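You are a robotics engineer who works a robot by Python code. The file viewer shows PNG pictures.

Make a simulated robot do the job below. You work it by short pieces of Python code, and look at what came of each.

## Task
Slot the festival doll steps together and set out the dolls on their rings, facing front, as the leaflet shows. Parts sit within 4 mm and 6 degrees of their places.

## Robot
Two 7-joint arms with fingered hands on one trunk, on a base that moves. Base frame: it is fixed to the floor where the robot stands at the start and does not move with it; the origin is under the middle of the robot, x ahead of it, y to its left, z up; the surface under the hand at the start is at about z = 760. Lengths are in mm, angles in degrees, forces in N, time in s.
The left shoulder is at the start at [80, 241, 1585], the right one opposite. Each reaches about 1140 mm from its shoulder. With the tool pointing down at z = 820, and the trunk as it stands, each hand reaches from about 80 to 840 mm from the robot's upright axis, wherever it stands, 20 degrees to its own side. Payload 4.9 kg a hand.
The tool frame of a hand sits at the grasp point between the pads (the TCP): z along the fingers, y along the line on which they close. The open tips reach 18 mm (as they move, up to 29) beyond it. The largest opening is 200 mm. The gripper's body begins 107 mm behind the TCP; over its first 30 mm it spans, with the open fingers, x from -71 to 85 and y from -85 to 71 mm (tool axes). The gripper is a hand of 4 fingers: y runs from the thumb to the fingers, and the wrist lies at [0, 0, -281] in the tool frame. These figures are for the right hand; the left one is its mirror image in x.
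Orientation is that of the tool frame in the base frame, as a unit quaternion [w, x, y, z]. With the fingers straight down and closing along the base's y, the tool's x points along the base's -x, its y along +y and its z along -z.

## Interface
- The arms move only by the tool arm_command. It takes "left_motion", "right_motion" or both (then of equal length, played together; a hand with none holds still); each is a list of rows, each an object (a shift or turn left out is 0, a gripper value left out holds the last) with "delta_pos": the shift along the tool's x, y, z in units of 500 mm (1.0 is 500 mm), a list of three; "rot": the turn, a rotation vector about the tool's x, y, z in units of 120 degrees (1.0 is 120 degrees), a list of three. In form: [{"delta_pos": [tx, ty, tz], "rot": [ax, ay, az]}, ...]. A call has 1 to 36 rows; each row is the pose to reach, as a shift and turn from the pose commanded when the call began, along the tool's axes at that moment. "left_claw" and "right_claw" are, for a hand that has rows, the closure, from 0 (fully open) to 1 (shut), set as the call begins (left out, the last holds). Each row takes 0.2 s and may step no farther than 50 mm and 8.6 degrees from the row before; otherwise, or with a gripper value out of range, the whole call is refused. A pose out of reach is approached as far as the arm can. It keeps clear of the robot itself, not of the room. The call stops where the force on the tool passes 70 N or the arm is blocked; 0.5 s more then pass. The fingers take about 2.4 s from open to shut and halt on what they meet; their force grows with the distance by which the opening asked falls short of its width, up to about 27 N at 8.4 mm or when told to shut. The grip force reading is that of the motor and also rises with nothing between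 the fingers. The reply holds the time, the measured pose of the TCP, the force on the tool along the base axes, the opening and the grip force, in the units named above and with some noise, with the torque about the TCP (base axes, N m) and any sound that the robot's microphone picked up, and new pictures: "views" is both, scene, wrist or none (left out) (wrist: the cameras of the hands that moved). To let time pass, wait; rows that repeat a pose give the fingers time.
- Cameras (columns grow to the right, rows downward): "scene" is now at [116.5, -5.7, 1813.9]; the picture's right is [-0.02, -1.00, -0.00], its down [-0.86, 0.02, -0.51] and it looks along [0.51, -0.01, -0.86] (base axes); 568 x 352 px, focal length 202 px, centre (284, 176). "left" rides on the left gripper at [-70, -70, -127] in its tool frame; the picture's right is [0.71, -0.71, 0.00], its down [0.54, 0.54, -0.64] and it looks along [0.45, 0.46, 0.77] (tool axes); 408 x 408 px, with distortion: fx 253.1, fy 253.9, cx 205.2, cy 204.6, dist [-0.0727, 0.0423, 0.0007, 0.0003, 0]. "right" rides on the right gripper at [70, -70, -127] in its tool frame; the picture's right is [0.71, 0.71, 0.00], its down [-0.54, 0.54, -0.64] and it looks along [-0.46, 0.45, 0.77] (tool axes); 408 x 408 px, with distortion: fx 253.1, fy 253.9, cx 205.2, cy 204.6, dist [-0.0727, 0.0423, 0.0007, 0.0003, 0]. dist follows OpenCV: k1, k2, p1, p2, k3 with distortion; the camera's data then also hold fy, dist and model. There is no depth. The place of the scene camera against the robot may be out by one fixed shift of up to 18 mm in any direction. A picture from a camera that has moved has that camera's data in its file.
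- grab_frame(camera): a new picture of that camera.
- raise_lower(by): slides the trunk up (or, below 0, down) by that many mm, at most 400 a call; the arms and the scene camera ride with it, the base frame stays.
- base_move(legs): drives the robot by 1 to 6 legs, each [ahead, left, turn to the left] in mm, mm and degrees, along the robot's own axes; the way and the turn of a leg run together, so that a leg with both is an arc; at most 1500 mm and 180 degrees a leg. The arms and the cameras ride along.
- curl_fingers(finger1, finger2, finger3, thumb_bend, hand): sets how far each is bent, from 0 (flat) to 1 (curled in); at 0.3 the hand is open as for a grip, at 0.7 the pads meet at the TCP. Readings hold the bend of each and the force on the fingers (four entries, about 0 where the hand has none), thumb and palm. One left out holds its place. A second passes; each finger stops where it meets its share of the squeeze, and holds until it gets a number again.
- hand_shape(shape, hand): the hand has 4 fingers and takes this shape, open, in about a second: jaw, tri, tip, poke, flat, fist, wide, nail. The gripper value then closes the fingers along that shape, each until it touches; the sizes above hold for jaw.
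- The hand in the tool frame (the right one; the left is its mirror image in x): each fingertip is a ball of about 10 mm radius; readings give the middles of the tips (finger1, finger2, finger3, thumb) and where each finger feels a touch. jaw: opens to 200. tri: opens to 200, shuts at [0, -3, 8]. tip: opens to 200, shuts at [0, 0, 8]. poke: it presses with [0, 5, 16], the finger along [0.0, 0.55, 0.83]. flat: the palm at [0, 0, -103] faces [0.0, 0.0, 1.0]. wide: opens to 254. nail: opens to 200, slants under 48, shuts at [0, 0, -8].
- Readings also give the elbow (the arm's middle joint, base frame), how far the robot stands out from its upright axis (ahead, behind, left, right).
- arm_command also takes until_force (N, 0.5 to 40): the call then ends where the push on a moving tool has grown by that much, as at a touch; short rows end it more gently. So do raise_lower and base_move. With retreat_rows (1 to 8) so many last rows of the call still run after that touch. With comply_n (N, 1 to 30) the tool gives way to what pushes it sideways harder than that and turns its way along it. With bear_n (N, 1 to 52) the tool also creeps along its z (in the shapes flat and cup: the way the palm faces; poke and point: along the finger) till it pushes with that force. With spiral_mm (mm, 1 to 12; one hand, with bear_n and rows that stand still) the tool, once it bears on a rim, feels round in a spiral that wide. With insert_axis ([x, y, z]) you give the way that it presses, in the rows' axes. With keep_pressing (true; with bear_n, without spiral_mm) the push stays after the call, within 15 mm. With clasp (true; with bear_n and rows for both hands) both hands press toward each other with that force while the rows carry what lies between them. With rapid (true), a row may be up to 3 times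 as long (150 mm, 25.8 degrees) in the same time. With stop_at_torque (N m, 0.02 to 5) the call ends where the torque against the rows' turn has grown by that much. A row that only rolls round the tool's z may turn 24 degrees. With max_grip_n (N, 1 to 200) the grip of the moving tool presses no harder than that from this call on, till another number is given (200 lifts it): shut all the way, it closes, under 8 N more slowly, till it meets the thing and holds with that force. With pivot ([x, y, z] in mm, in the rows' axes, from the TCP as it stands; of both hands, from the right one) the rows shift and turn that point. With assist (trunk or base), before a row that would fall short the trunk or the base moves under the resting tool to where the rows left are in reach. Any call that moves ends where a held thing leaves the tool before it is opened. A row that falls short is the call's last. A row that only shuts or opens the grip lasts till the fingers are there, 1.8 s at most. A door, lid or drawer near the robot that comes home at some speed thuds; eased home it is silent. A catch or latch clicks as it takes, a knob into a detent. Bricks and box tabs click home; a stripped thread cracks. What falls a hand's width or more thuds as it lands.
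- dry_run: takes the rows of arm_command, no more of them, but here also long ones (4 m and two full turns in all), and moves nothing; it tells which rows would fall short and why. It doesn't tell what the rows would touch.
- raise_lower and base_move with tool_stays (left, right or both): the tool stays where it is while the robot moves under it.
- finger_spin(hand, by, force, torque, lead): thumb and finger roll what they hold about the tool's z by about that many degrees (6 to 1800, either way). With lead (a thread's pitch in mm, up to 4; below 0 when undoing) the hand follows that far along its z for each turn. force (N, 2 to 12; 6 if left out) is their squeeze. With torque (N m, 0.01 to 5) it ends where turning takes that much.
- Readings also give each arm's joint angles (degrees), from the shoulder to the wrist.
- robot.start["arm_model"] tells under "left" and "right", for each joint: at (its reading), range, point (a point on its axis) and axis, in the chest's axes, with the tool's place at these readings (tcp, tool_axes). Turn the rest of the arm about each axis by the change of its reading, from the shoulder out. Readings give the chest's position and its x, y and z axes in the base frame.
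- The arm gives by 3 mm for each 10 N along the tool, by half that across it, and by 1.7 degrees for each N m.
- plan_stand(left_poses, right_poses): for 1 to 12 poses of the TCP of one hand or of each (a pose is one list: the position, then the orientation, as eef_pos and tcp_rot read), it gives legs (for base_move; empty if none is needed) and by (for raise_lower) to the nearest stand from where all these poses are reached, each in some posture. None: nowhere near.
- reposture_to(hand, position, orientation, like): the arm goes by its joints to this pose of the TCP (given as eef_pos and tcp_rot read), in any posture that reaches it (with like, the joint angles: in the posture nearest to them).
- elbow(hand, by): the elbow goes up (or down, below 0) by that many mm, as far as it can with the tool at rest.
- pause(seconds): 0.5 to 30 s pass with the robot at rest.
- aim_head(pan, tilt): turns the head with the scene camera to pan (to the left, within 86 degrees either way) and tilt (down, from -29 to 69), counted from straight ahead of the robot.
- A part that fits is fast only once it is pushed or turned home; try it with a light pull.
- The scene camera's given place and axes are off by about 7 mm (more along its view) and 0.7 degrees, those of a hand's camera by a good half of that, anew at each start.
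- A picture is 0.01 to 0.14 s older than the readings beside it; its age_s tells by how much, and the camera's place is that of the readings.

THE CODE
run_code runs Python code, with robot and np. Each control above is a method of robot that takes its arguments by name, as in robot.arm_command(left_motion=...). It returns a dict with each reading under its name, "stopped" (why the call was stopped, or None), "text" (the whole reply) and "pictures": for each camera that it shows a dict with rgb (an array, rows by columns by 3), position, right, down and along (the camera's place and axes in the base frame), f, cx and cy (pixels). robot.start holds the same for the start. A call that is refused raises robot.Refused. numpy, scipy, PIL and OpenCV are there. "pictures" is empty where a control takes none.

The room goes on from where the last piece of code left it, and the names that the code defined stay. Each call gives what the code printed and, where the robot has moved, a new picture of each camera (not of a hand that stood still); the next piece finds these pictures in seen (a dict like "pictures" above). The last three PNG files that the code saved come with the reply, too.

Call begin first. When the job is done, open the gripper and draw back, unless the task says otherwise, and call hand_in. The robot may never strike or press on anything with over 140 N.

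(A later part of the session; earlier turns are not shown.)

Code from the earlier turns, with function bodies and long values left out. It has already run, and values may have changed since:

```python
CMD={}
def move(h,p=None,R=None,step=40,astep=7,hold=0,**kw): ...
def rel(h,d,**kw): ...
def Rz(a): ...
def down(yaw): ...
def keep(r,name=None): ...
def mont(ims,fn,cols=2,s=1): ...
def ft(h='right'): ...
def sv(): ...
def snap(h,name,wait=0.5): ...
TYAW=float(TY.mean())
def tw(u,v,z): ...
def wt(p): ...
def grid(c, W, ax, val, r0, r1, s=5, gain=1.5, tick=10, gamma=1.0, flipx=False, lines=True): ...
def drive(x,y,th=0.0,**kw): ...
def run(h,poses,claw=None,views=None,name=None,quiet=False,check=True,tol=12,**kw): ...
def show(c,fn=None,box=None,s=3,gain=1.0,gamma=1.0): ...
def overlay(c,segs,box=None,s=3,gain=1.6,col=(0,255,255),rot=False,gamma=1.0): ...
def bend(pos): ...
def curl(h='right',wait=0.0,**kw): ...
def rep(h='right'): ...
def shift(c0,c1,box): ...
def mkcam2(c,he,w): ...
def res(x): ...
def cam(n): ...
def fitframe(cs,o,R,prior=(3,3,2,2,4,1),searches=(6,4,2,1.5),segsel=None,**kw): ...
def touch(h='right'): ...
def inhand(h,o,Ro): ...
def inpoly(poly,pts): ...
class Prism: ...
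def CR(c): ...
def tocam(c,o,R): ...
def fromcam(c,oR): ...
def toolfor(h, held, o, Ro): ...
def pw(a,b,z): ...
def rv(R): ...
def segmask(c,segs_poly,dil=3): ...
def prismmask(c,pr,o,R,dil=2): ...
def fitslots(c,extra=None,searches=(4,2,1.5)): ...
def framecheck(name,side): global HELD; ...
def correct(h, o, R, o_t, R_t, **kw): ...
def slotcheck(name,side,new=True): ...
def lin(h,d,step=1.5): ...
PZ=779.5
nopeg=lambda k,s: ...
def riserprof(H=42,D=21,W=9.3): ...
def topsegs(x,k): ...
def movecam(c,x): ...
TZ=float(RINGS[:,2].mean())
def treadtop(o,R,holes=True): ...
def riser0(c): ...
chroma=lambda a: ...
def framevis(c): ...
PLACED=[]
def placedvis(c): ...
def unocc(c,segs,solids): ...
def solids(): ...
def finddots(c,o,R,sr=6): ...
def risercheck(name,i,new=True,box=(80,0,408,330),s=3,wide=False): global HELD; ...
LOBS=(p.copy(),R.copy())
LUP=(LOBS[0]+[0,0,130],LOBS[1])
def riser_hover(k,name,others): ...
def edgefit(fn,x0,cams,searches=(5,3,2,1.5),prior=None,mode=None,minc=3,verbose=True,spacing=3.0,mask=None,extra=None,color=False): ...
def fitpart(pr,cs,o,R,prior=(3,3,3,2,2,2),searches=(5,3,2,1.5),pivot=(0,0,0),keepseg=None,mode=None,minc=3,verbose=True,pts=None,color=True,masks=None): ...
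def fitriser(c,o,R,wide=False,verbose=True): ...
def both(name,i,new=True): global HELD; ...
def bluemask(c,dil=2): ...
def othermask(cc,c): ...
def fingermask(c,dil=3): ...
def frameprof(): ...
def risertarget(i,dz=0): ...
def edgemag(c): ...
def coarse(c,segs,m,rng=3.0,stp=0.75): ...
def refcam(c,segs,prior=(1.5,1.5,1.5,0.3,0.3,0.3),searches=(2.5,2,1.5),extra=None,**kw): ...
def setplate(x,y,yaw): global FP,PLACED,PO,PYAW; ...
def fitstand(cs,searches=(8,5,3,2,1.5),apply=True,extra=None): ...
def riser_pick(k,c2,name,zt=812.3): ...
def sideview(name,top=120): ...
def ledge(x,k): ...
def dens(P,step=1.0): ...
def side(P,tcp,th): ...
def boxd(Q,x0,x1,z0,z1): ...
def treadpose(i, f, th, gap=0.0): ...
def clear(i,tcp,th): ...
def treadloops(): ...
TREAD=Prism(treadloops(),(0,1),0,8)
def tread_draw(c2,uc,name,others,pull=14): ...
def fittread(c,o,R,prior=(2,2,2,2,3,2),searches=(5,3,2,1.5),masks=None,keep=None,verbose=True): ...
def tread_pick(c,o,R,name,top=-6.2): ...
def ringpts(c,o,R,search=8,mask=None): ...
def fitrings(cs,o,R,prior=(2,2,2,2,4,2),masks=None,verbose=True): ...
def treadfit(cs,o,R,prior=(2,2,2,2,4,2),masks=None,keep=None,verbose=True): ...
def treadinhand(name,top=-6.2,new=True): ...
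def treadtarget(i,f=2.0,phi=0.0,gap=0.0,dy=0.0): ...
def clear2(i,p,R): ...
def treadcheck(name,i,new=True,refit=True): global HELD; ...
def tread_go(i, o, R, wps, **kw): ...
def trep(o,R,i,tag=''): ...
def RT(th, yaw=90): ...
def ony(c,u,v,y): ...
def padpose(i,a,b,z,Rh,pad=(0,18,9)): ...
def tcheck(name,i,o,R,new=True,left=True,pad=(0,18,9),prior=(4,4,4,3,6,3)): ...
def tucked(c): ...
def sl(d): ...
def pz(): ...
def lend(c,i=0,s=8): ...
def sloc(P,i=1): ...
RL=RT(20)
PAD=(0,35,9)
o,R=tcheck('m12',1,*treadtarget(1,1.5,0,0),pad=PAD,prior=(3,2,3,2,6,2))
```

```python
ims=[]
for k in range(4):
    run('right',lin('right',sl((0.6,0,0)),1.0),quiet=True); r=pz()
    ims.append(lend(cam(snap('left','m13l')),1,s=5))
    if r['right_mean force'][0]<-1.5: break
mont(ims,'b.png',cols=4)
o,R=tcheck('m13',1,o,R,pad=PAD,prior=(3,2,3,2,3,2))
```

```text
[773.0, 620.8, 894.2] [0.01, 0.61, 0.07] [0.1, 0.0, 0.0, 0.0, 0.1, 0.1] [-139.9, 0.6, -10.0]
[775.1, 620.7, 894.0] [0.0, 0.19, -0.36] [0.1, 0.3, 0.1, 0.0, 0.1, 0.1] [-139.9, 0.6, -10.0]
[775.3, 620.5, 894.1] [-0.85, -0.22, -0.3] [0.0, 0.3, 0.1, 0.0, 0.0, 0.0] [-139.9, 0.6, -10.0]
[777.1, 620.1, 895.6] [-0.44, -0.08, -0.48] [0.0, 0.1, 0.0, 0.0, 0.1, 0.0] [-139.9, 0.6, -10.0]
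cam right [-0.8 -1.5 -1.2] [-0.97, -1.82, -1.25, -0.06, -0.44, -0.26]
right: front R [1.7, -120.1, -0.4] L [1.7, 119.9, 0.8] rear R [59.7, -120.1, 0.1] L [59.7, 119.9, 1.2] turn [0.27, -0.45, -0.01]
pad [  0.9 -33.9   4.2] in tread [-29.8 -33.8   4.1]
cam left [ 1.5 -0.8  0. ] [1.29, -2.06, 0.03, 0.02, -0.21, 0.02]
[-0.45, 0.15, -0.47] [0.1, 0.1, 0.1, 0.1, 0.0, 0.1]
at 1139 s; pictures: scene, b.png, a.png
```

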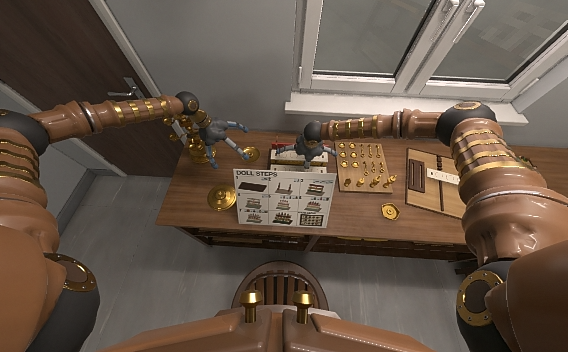

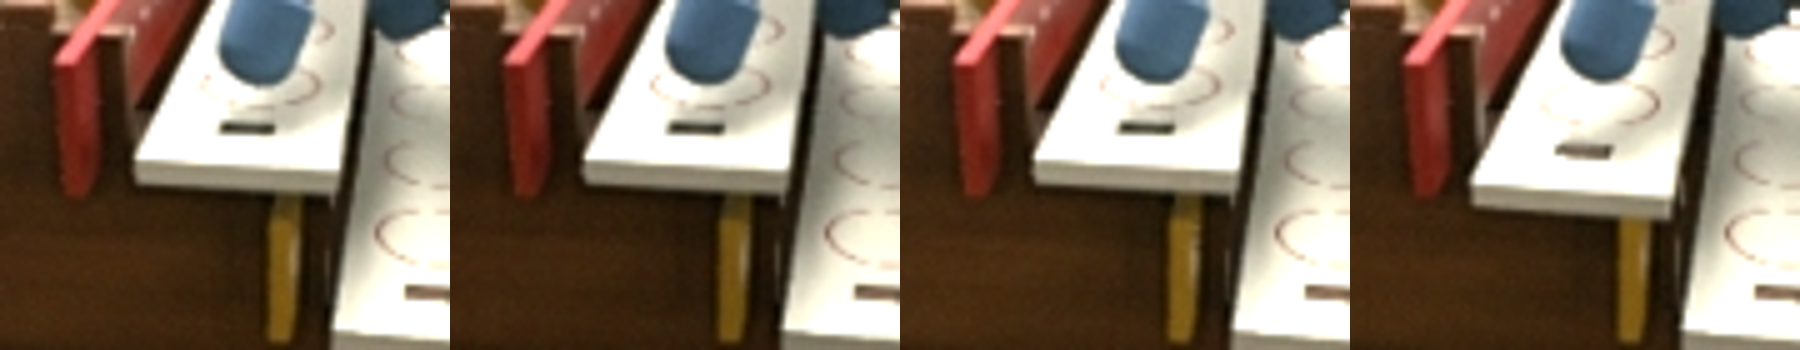

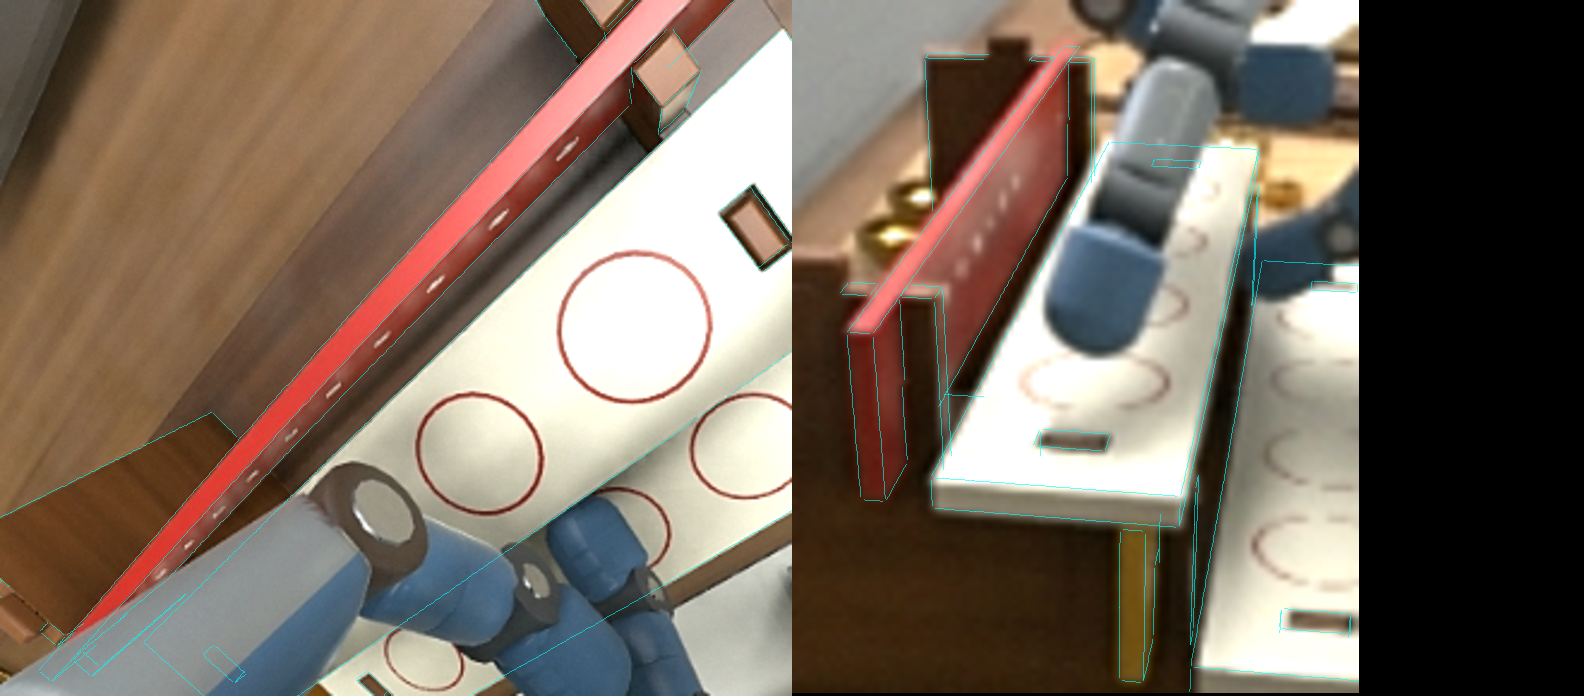

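```python
PLACED.append((TREAD,*treadtarget(1)))
run('right',lin('right',sl((-6,0,1)),2),quiet=True)
run('right',lin('right',sl((-5,0,55)),8),until_force=3,quiet=True)
move('right',[770,650,1020],down(90),step=15,astep=3,quiet=True)
curl(finger1=0,finger2=bend(46),finger3=0,thumb_bend=bend(42),wait=0.5)
move('left',LUP[0]+[0,35,0],LUP[1],quiet=True)
drive(50,60)
uc=85.1
move('right',tw(uc,0,1000),down(TYAW+90),quiet=True)
move('right',tw(uc,0,825),down(TYAW+90),step=25)
keep(robot.pause(seconds=0.5))
c=cam(snap('right','n1')); o,R,sg=treadfit([c],tw(uc,0,TZ-8),Rz(TYAW),prior=(3,3,1,0.3,0.3,1))
overlay(c,sg[0],s=2.2,gain=1.5).save('a.png'); print(wt(c['tcp'][0]),wt(o),rv(Rz(-TYAW)@R),ft('right'))
```

```text
fingers w=127.8 bend=[0.02, 0.55, 0.04, 0.58] tips=[[139.9, -0.3, -10.3], [0.1, 47.1, 7.9], [-139.9, 0.6, -10.0], [-0.1, -26.8, -3.3]] ff=[0.0, 0.0, 0.0, 0.1, 0.0, 0.0]
base [52.8, 60.6, 1.7] None L [ 720.6  328.  1056.1] R [ 775.5   -7.3 1021.2]
right t=1158.1 p=[ 724.4 -194.9  825.5] err=[-0.6 -0.7  0.5] aerr=[ 0.3 -0.2 -0.1] F=[-0.3, -0.2, -0.9] T=[-0.02, 0.0, -0.01] w=132.2 ff=0.1 stop=None
rings 94 [1.56, -1.53, 0.79, 0.02, 0.02, -0.13] 0.04
fit [0.03, 0.01, -0.15, 0.02, -0.35, -0.0] n 284 med 0.1 per view [284]
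[ 84.4  -0.9 825.5] [ 86.7  -1.5 778.4] [0.04, -0.33, -0.14] fingers w=132.2 bend=[0.02, 0.55, 0.04, 0.57] tips=[[139.9, -0.3, -10.3], [-0.2, 48.0, 8.3], [-139.9, 0.6, -10.0], [0.6, -42.0, 8.8]] ff=[0.0, 0.0, 0.0, 0.0, 0.0, 0.0]
at 1159 s; pictures: scene, right, left, a.png
```

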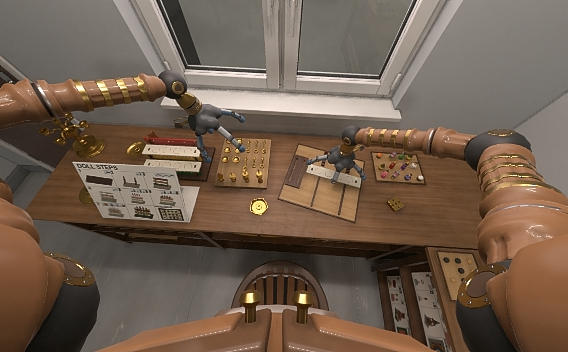

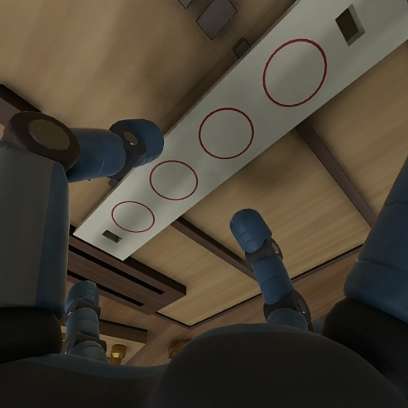

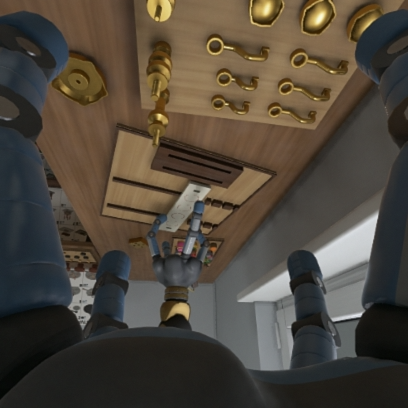

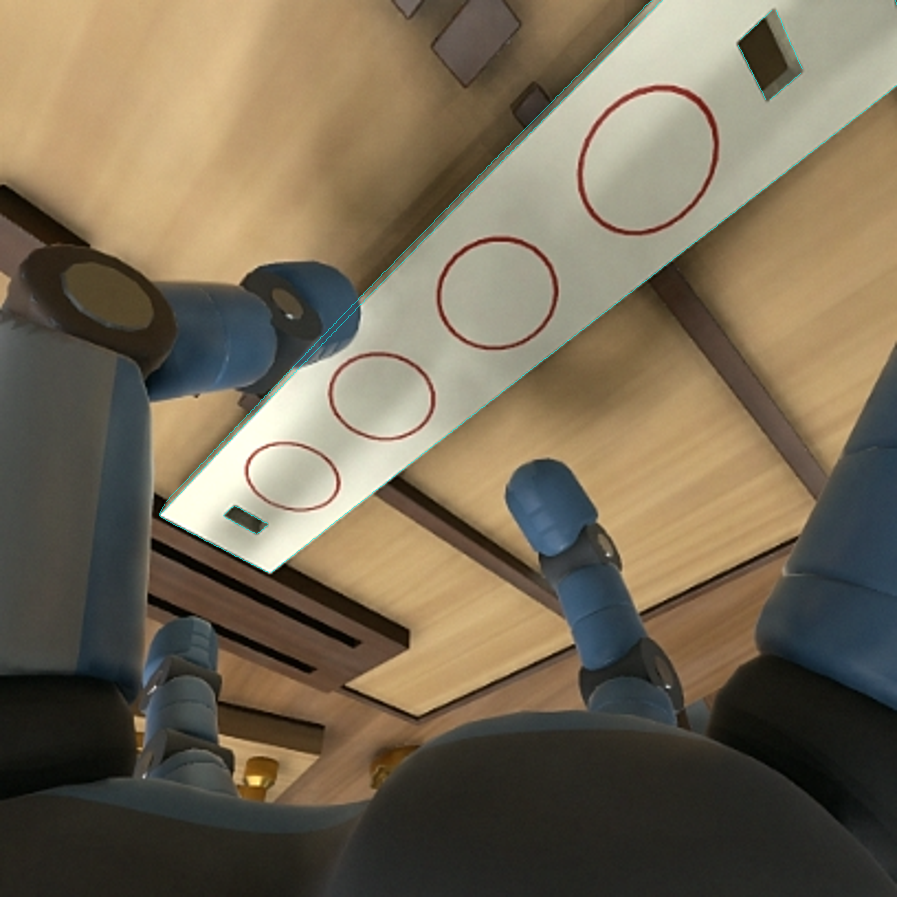

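```python
p,Rt=c['tcp']; d=o+[0,0,8+6.2]-p; print(d)
move('right',CMD['right'][0]+[d[0],d[1],-22],Rz(-0.14)@CMD['right'][1],step=5,quiet=True)
keep(robot.pause(seconds=0.5))
c=cam(snap('right','n2')); o,R,sg=treadfit([c],o,R,prior=(3,3,1,0.3,0.3,1))
H_=tread_pick(c,o,R,'n3')
HELD=treadinhand('n3',new=False)
```

```text
[  2.1  -1.3 -32.9]
rings 96 [-0.21, 0.89, -1.36, -0.07, 0.16, -0.01] 0.03
fit [0.01, 0.05, -0.19, 0.01, -0.25, -0.0] n 327 med 0.11 per view [327]
move [  0.5  -1.  -10.4] -0.06880435092310222
right t=1164.8 p=[ 727.3 -195.8  791.5] err=[-0.3  0.6 -1.1] aerr=[ 0.3 -0.2  0.1] F=[-0.6, -0.1, 0.1] T=[0.02, 0.0, -0.01] w=132.2 ff=0.1 stop=None
fingers w=131.8 bend=[0.02, 0.57, 0.04, 0.58] tips=[[139.9, -0.3, -10.3], [-0.1, 42.8, 8.3], [-139.9, 0.6, -10.0], [0.8, -40.0, 7.1]] ff=[0.1, 0.0, 0.1, 0.1, 0.0, 0.1]
fingers w=131.1 bend=[0.02, 0.59, 0.04, 0.59] tips=[[139.9, -0.3, -10.3], [-0.3, 36.2, 8.0], [-139.9, 0.6, -10.0], [0.1, -38.6, 9.6]] ff=[0.0, 1.9, 0.0, 0.0, 2.5, 0.1]
fingers w=130.2 bend=[0.02, 0.58, 0.04, 0.6] tips=[[139.9, -0.3, -10.3], [0.1, 38.0, 11.1], [-139.9, 0.6, -10.0], [0.5, -34.2, 8.2]] ff=[0.1, 6.0, 0.0, 0.0, 5.2, 0.1]
[None, [0.0, 30.8, 11.0], None, [-0.5, -27.2, 8.1]] [-0.54, 0.91, 2.14]
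right t=1170.6 p=[ 726.3 -195.1  808.2] err=[-1.3  1.3 -0.4] aerr=[ 0.3 -0.2  0.1] F=[0.6, -0.4, -1.6] T=[0.0, -0.01, 0.04] w=130.3 ff=4.9 stop=None
fit [-0.86, -1.09, -0.67, -0.57, -1.79, 1.16] n 304 med 0.08 per view [304]
in hand [-0.96, -1.06, -6.87] [-0.57, -1.79, 1.16] fingers w=130.3 bend=[0.02, 0.58, 0.04, 0.6] tips=[[139.9, -0.3, -10.3], [2.0, 38.3, 11.5], [-139.9, 0.6, -10.0], [-0.3, -34.5, 7.9]] ff=[0.0, 5.3, 0.0, 0.0, 5.3, 0.0] [None, [1.1, 30.9, 11.0], None, [0.4, -26.7, 7.9]] [0.27, 0.55, -1.05]
rings 96 [-0.61, -0.84, 0.23, -0.74, -2.08, 1.25] 0.03
fit [0.03, 0.03, -0.2, 0.01, -0.32, -0.0] n 305 med 0.13 per view [305]
in hand [-0.7, -0.78, -6.17] [-0.73, -2.4, 1.25] fingers w=130.3 bend=[0.02, 0.58, 0.04, 0.6] tips=[[139.9, -0.3, -10.3], [2.0, 38.3, 11.5], [-139.9, 0.6, -10.0], [-0.3, -34.5, 7.9]] ff=[0.0, 5.3, 0.0, 0.0, 5.3, 0.0] [None, [1.1, 30.9, 11.0], None, [0.4, -26.7, 7.9]] [0.27, 0.55, -1.05]
at 1171 s; pictures: scene, right, a.png
```

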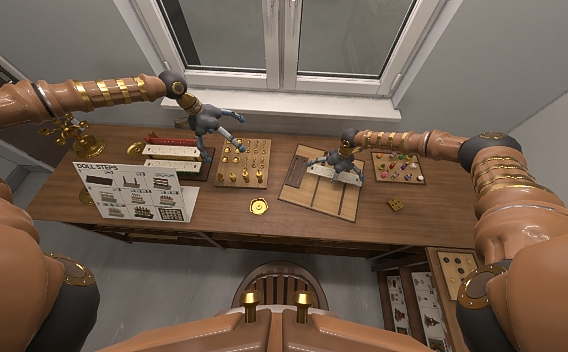

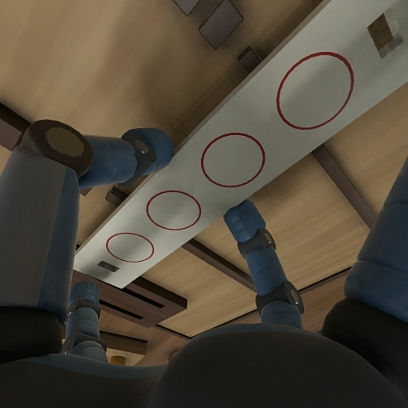

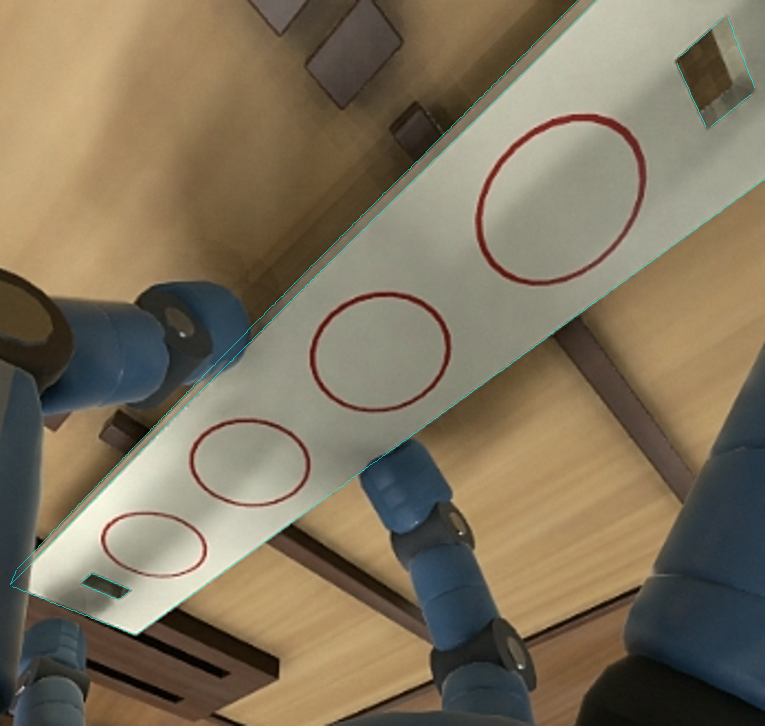

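```python
rel('right',[0,0,210],step=15,quiet=True)
move('right',[780,0,1025],down(90),step=15,astep=2,quiet=True)
drive(55,700)
HELD=treadinhand('n4')
move('left',LOBS[0]+[60,35,130],LOBS[1],quiet=True); move('left',LOBS[0]+[60,35,85],LOBS[1],step=20,until_force=5)
move('right',*toolfor('right',HELD,*treadtarget(2,2,0,85)),step=10,astep=1.5,quiet=True)
move('right',*toolfor('right',HELD,*treadtarget(2,2,0,25)),step=6,astep=1.5)
keep(robot.pause(seconds=0.5))
cs,o,R,ol,Rl=treadcheck('n5',2)
```

```text
base [61.5, 718.1, -0.3] None L [ 743.3  961.3 1057. ] R [ 790.7  632.8 1025.4]
rings 96 [-0.89, -1.02, 0.01, -0.96, -2.11, 1.41] 0.03
fit [0.04, -0.04, -0.16, -0.02, -0.32, 0.04] n 274 med 0.16 per view [274]
in hand [-0.96, -1.01, -6.36] [-0.98, -2.43, 1.45] fingers w=130.2 bend=[0.02, 0.58, 0.04, 0.6] tips=[[139.9, -0.3, -10.3], [2.0, 38.3, 11.5], [-139.9, 0.6, -10.0], [-0.3, -34.5, 7.9]] ff=[0.0, 5.3, 0.1, 0.0, 5.2, 0.0] [None, [0.8, 31.1, 11.2], None, [0.0, -27.0, 7.8]] [0.25, 0.11, -0.35]
left t=1186.5 p=[ 778.8  985.  1011. ] err=[ 1.2  0.4 -0.1] aerr=[ 0.   0.1 -0. ] F=[-0.4, 0.3, -0.9] T=[-0.03, 0.03, 0.01] w=198.0 ff=0.1 stop=None
right t=1191.7 p=[838.3 650.3 952.9] err=[-1.6 -1.9 -0.8] aerr=[-0.1 -0.1  0.1] F=[0.5, -0.3, -1.5] T=[-0.04, 0.03, -0.02] w=130.2 ff=5.4 stop=None
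cam right [ 0.   0.8 -1.2] [0.1, 0.03, -0.22, -0.13, -0.26, -0.18]
cam left [0.8 0.  0. ] [0.86, -2.55, -0.6, 0.08, -0.22, -0.16]
right view: front edge R [0.7, -121.6, 25.1] L [1.3, 118.4, 23.7] turn [-0.33, -0.23, -0.14]
left view:  front edge R [0.8, -121.7, 25.7] L [1.6, 118.3, 25.0] turn [-0.16, -0.25, -0.2]
[-0.34, 0.23, -1.47] [0.0, 5.4, 0.1, 0.0, 5.3, 0.0] {'th': -2.1, 'thumb': -2.7, 'leaf': 165.8}
at 1193 s; pictures: scene, right, left, a.png
```

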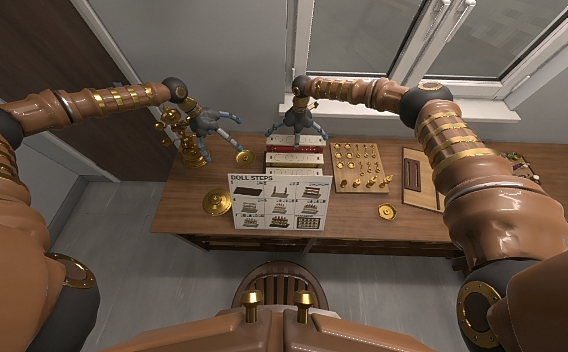

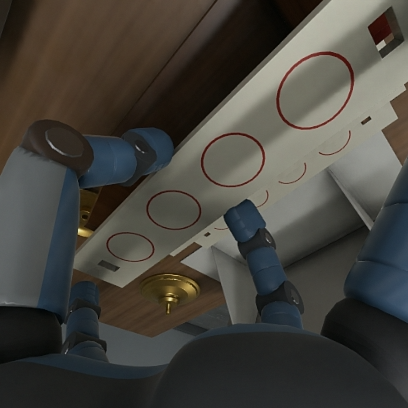

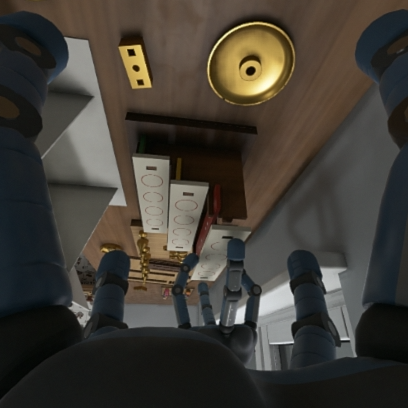

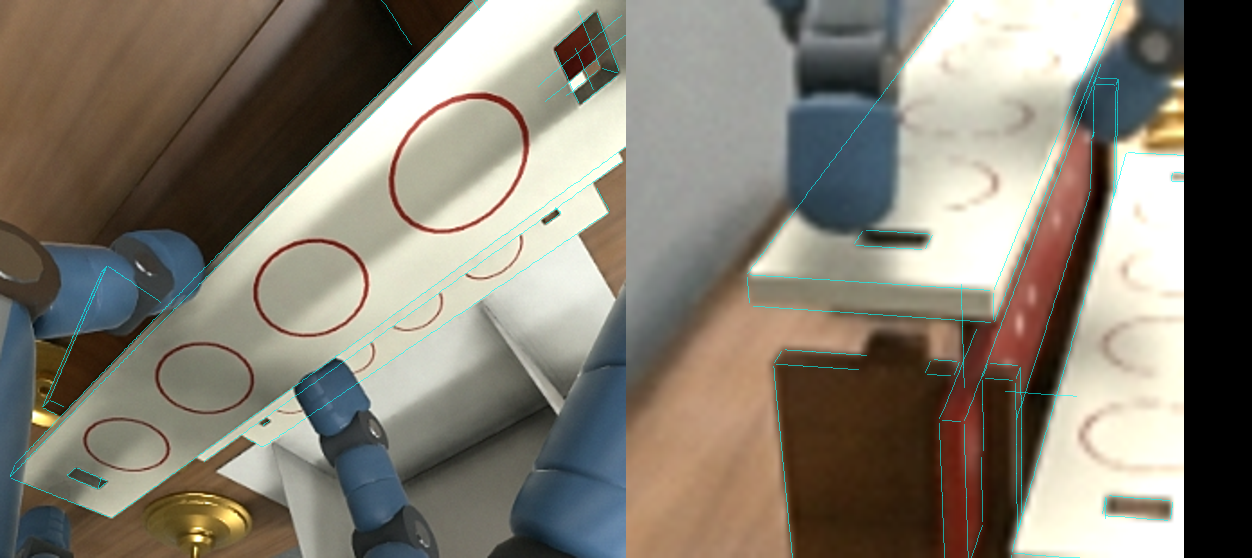

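```python
tread_go(2,o,R,[(2,0,9.5,0)],step=2)
keep(robot.pause(seconds=0.5))
cs,o,R,ol,Rl=treadcheck('n6',2)
h=sloc(o+R@[0,-120,0],2); print(h)
grid(cs[0],lambda a,b,z:pw(a+31,b,z),'z',PZ+135+7,(-135,-108),(10,45),s=20,gain=2.4,tick=2).save('b.png')
```

```text
right t=1195.2 p=[840.9 652.  939.3] err=[-0.  -1.7  0.6] aerr=[ 0.2 -0.3 -0.1] F=[0.3, -0.4, -0.8] T=[0.0, -0.03, 0.01] w=130.2 ff=5.6 stop=None
cam right [ 1.5 -1.5 -1.2] [0.08, 0.06, -1.09, -0.22, -0.33, -0.22]
cam left [0.8 0.  0. ] [0.83, -2.51, -0.64, 0.08, -0.22, -0.15]
right view: front edge R [2.6, -120.0, 9.0] L [3.6, 120.0, 9.7] turn [0.17, -0.24, -0.22]
left view:  front edge R [3.0, -120.1, 9.7] L [3.9, 119.9, 10.8] turn [0.27, -0.25, -0.21]
[0.0, -0.22, -0.95] [0.0, 5.2, 0.0, 0.1, 5.3, 0.0] {'th': -2.0, 'thumb': -2.0, 'leaf': 170.5}
[  31.6 -120.1    9.1]
at 1197 s; pictures: scene, right, a.png, b.png
```

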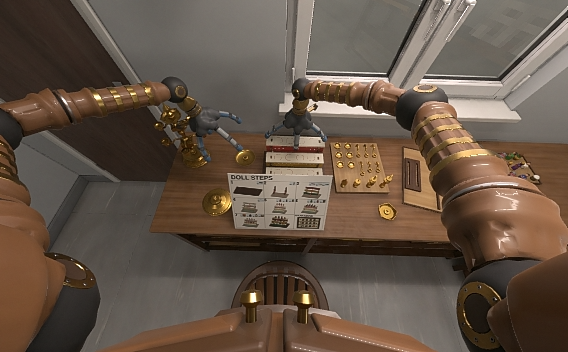

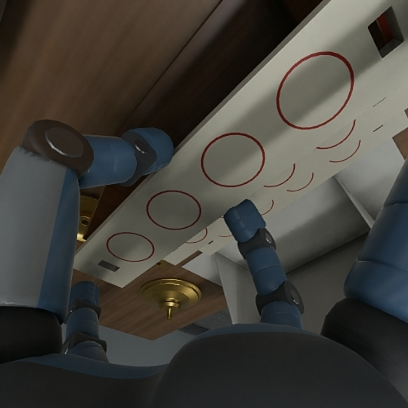

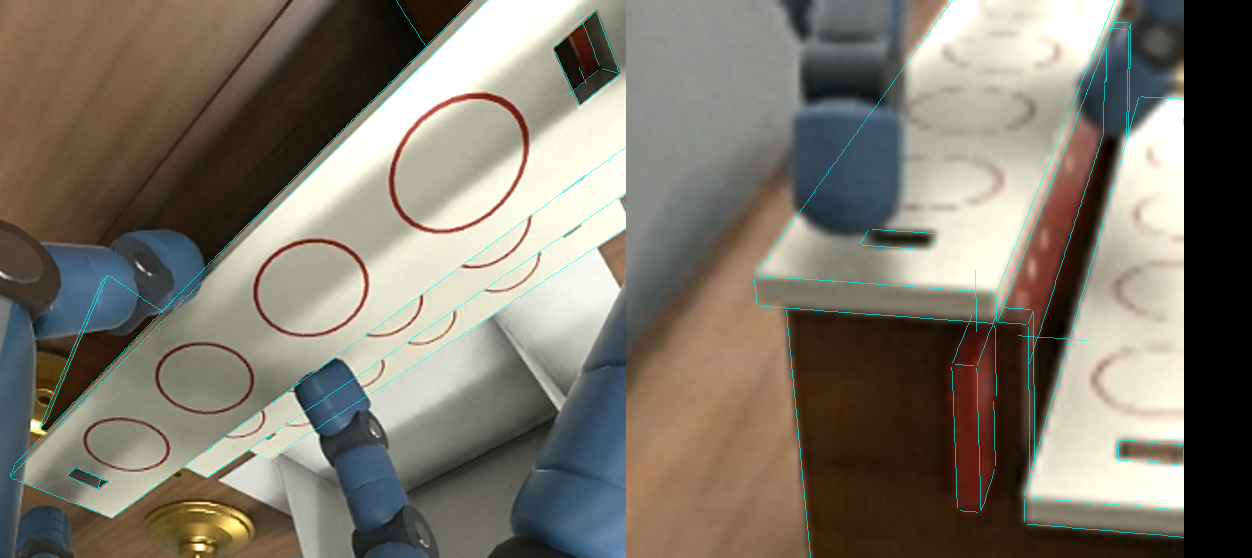

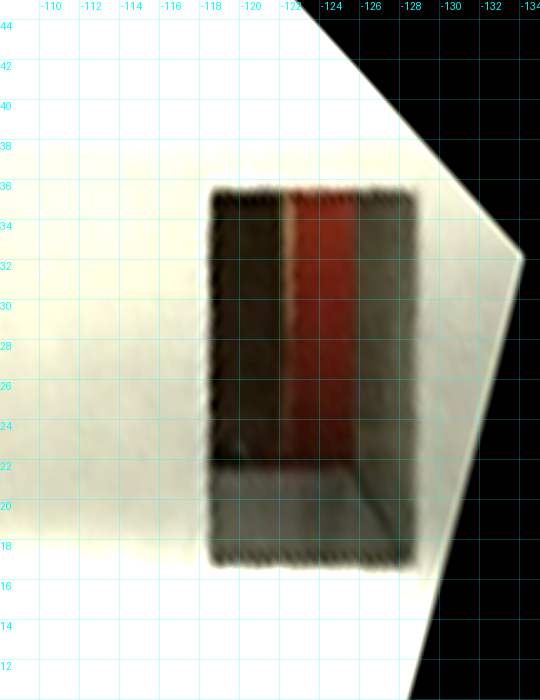

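```python
tread_go(2,o+[0.3,0,0.5],R,[(2,0,9.5,0.9)],step=1)
keep(robot.pause(seconds=0.5))
r=run('right',lin('right',(0,0,-10.5),0.7),until_force=2.0)
keep(robot.pause(seconds=0.5))
cs,o,R,ol,Rl=treadcheck('n7',2)
```

```text
right t=1197.4 p=[838.6 653.2 938.1] err=[-1.  -1.6 -0.1] aerr=[ 0.1 -0.2  0.1] F=[-0.8, -0.8, -1.1] T=[-0.01, 0.01, -0.01] w=130.2 ff=5.2 stop=None
right t=1201.7 p=[838.8 653.9 930.3] err=[-0.8 -0.9  2.6] aerr=[ 0.1 -0.2  0.1] F=[-1.0, 0.0, -0.1] T=[-0.01, -0.01, 0.01] w=130.1 ff=5.6 stop=stopped in row 16 (right hand): the force on the tool changed by as much as was asked; the commanded pose now lies on the row's line, as far along as the tool got
cam right [ 1.5 -2.2 -1.2] [0.59, -0.32, -1.4, -0.19, -0.25, -0.11]
cam left [0.8 0.  0. ] [0.78, -2.46, -0.56, 0.08, -0.21, -0.14]
right view: front edge R [1.8, -118.5, 0.6] L [0.5, 121.5, -0.4] turn [-0.24, -0.41, 0.31]
left view:  front edge R [1.6, -118.6, 1.0] L [0.3, 121.4, 0.6] turn [-0.11, -0.49, 0.31]
[-0.82, 0.09, 0.07] [0.0, 6.0, 0.0, 0.1, 5.5, 0.1] {'th': -2.5, 'thumb': 2.8, 'leaf': 171.2}
at 1203 s; pictures: scene, right, a.png
```

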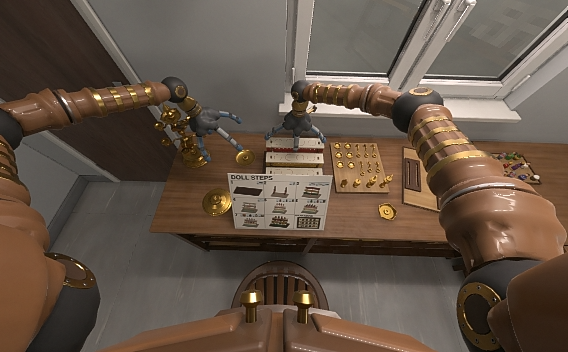

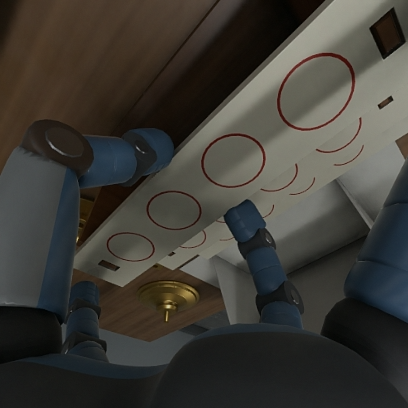

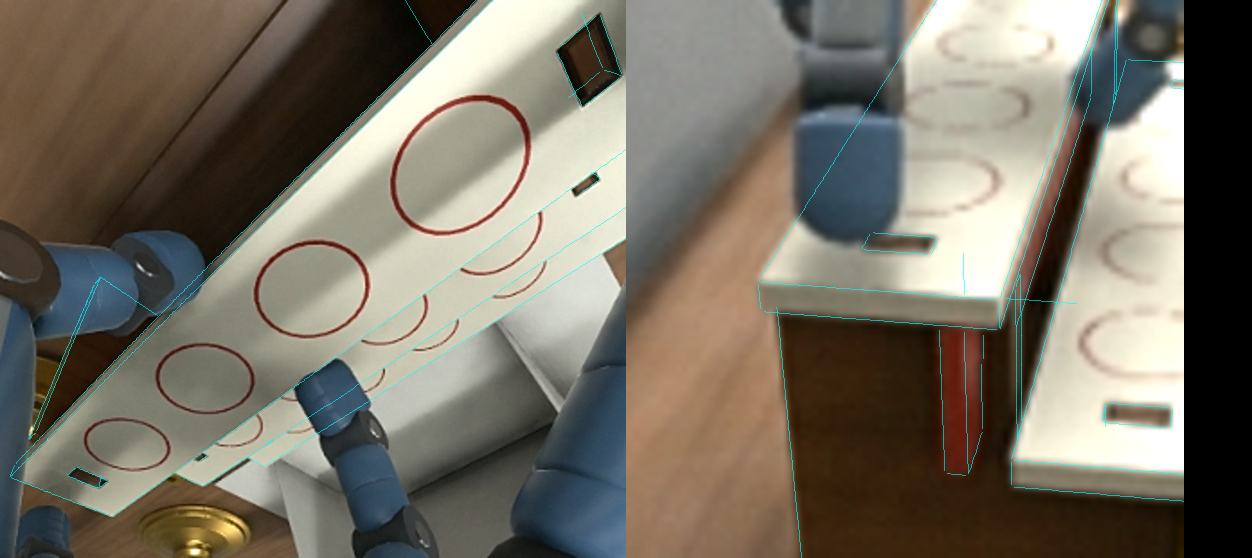

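```python
PLACED.append((TREAD,*treadtarget(2)))
cl0=cam(snap('left','s0l'))
for k in range(4):
    run('right',lin('right',sl((-1.2,0,-0.3)),0.6),quiet=True); r=keep(robot.pause(seconds=0.5)); print(r['right_eef_pos'],r['right_mean force'],r['right_finger forces'],r['right_touch'])
    if abs(r['right_mean force'][0])>8: break
cl1=cam(snap('left','s1l'))
mont([show(x,None,box=(110,100,280,290),s=5,gain=2).rotate(180) for x in (cl0,cl1)],'a.png')
```

```text
[839.5, 654.4, 930.1] [0.45, -0.18, -0.11] [0.0, 5.2, 0.0, 0.0, 5.9, 0.0] [None, [1.5, 31.8, 11.1], None, [-0.2, -26.4, 8.4]]
[838.7, 655.0, 929.1] [3.04, -0.36, 2.32] [0.1, 4.8, 0.0, 0.0, 7.2, 0.1] [None, [1.6, 29.9, 10.7], None, [-0.2, -27.8, 8.4]]
[837.4, 653.7, 928.9] [3.31, 0.79, 2.05] [0.0, 4.6, 0.0, 0.0, 7.8, 0.0] [None, [0.7, 30.2, 10.9], None, [0.3, -28.0, 8.6]]
[835.7, 653.9, 926.4] [6.02, 0.5, 1.13] [0.0, 5.7, 0.0, 0.1, 10.8, 0.0] [None, [2.8, 30.1, 9.7], None, [0.4, -28.0, 7.5]]
at 1210 s; pictures: scene, right, a.png
```

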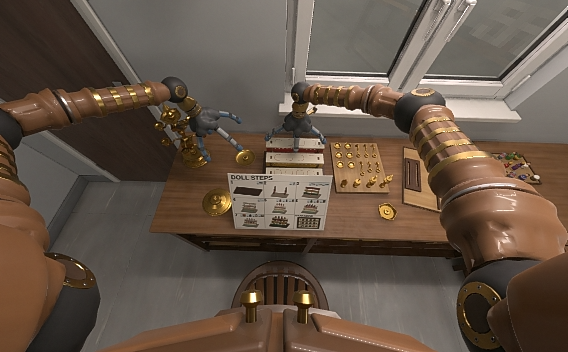

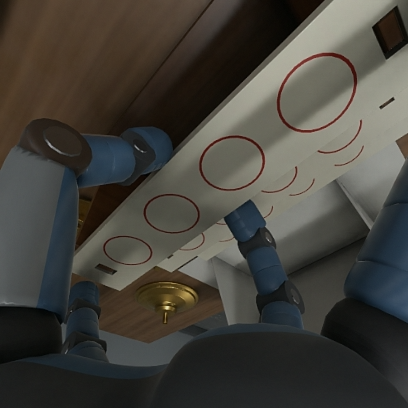

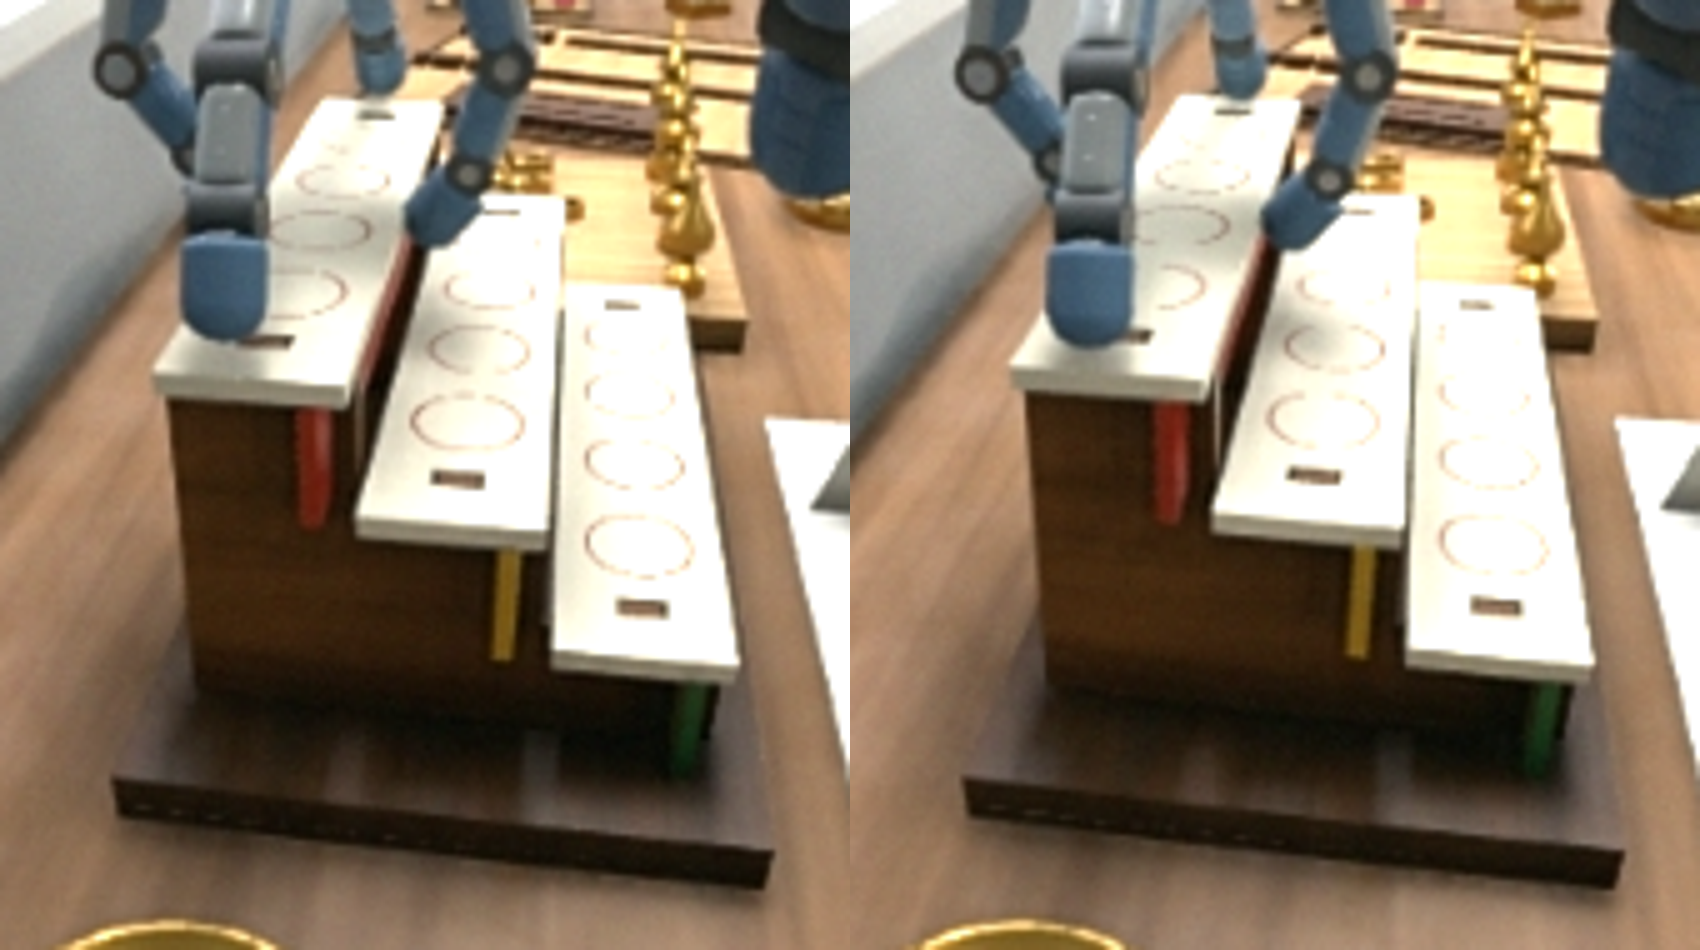

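```python
for k in range(4):
    run('right',lin('right',sl((-1.2,0,0)),0.6),quiet=True); r=keep(robot.pause(seconds=0.5)); print(r['right_eef_pos'],r['right_mean force'],r['right_finger forces'],r['right_touch'])
    if abs(r['right_mean force'][0])>9: break
cl1=cam(snap('left','s2l'))
mont([show(x,None,box=(110,100,280,290),s=5,gain=2).rotate(180) for x in (cl0,cl1)],'a.png')
```

```text
[833.6, 652.8, 927.4] [5.34, 0.02, 0.35] [0.2, 5.6, 0.1, 0.0, 11.0, 0.1] [None, [1.8, 30.0, 10.1], None, [0.1, -27.7, 7.9]]
[835.4, 651.7, 927.9] [6.18, -0.15, 0.95] [0.1, 5.6, 0.1, 0.0, 11.7, 0.0] [None, [2.2, 29.0, 9.9], None, [0.2, -28.7, 8.5]]
[834.9, 652.1, 928.4] [6.31, 0.18, 1.2] [0.1, 5.6, 0.0, 0.0, 11.7, 0.0] [None, [2.3, 29.1, 9.4], None, [0.2, -29.5, 8.3]]
[832.8, 652.3, 928.5] [6.82, 0.3, 1.61] [0.0, 5.4, 0.0, 0.1, 12.3, 0.0] [None, [1.6, 28.6, 9.8], None, [0.7, -28.5, 8.2]]
at 1215 s; pictures: scene, a.png
```

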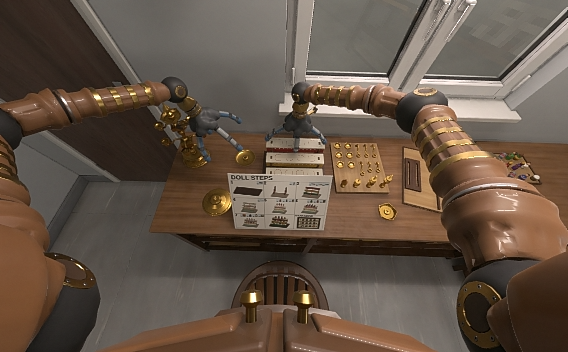

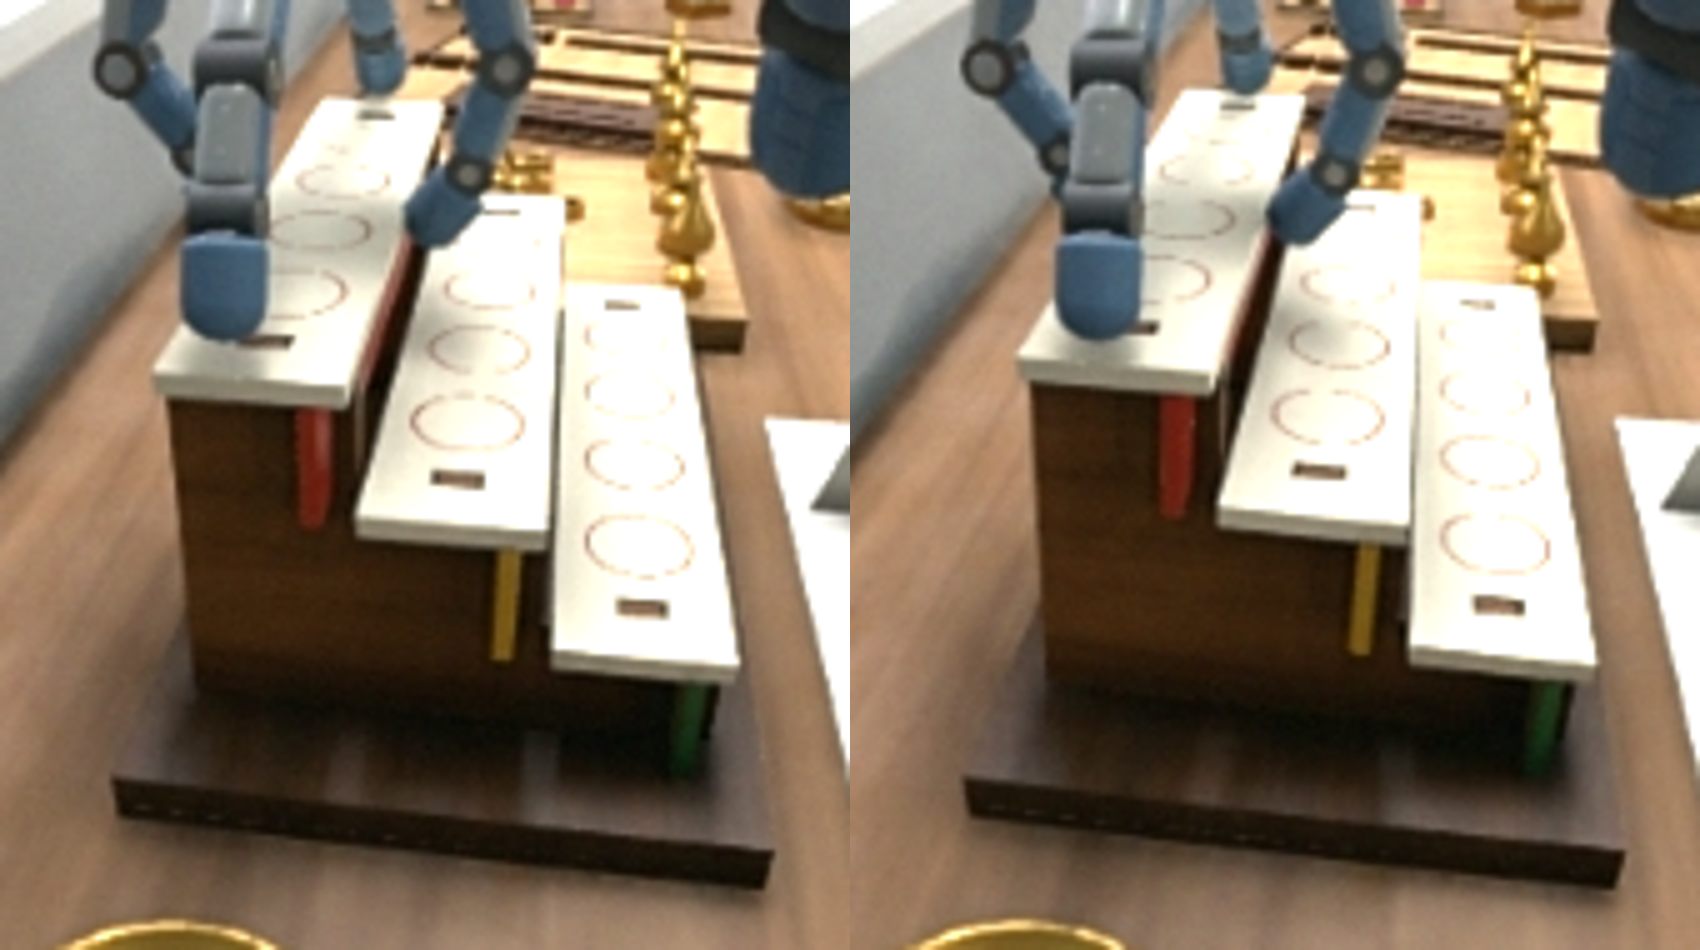

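```python
for k in range(4):
    run('right',lin('right',sl((2.2,0,0)),0.7),quiet=True); r=keep(robot.pause(seconds=0.5)); print(r['right_eef_pos'],r['right_mean force'],r['right_finger forces'],r['right_touch'])
cl1=cam(snap('left','s3l'))
mont([show(x,None,box=(110,100,280,290),s=5,gain=2).rotate(180) for x in (cl0,cl1)],'a.png')
```

```text
[833.8, 653.0, 929.0] [4.38, 0.01, 0.18] [0.1, 6.1, 0.0, 0.0, 11.0, 0.1] [None, [1.8, 29.9, 10.4], None, [-0.5, -28.8, 8.3]]
[834.8, 655.7, 926.7] [3.73, 0.14, -0.25] [0.1, 6.4, 0.0, 0.0, 10.4, 0.1] [None, [1.0, 28.4, 9.9], None, [0.7, -28.3, 8.2]]
[835.9, 653.9, 926.3] [2.06, 0.1, -2.12] [0.1, 7.0, 0.1, 0.0, 9.2, 0.0] [None, [1.6, 30.0, 9.8], None, [0.0, -28.3, 8.0]]
[838.1, 654.5, 926.3] [0.16, -0.2, -0.75] [0.1, 7.9, 0.0, 0.1, 8.2, 0.1] [None, [1.8, 30.6, 9.4], None, [0.6, -26.9, 7.8]]
at 1221 s; pictures: scene, right, a.png
```

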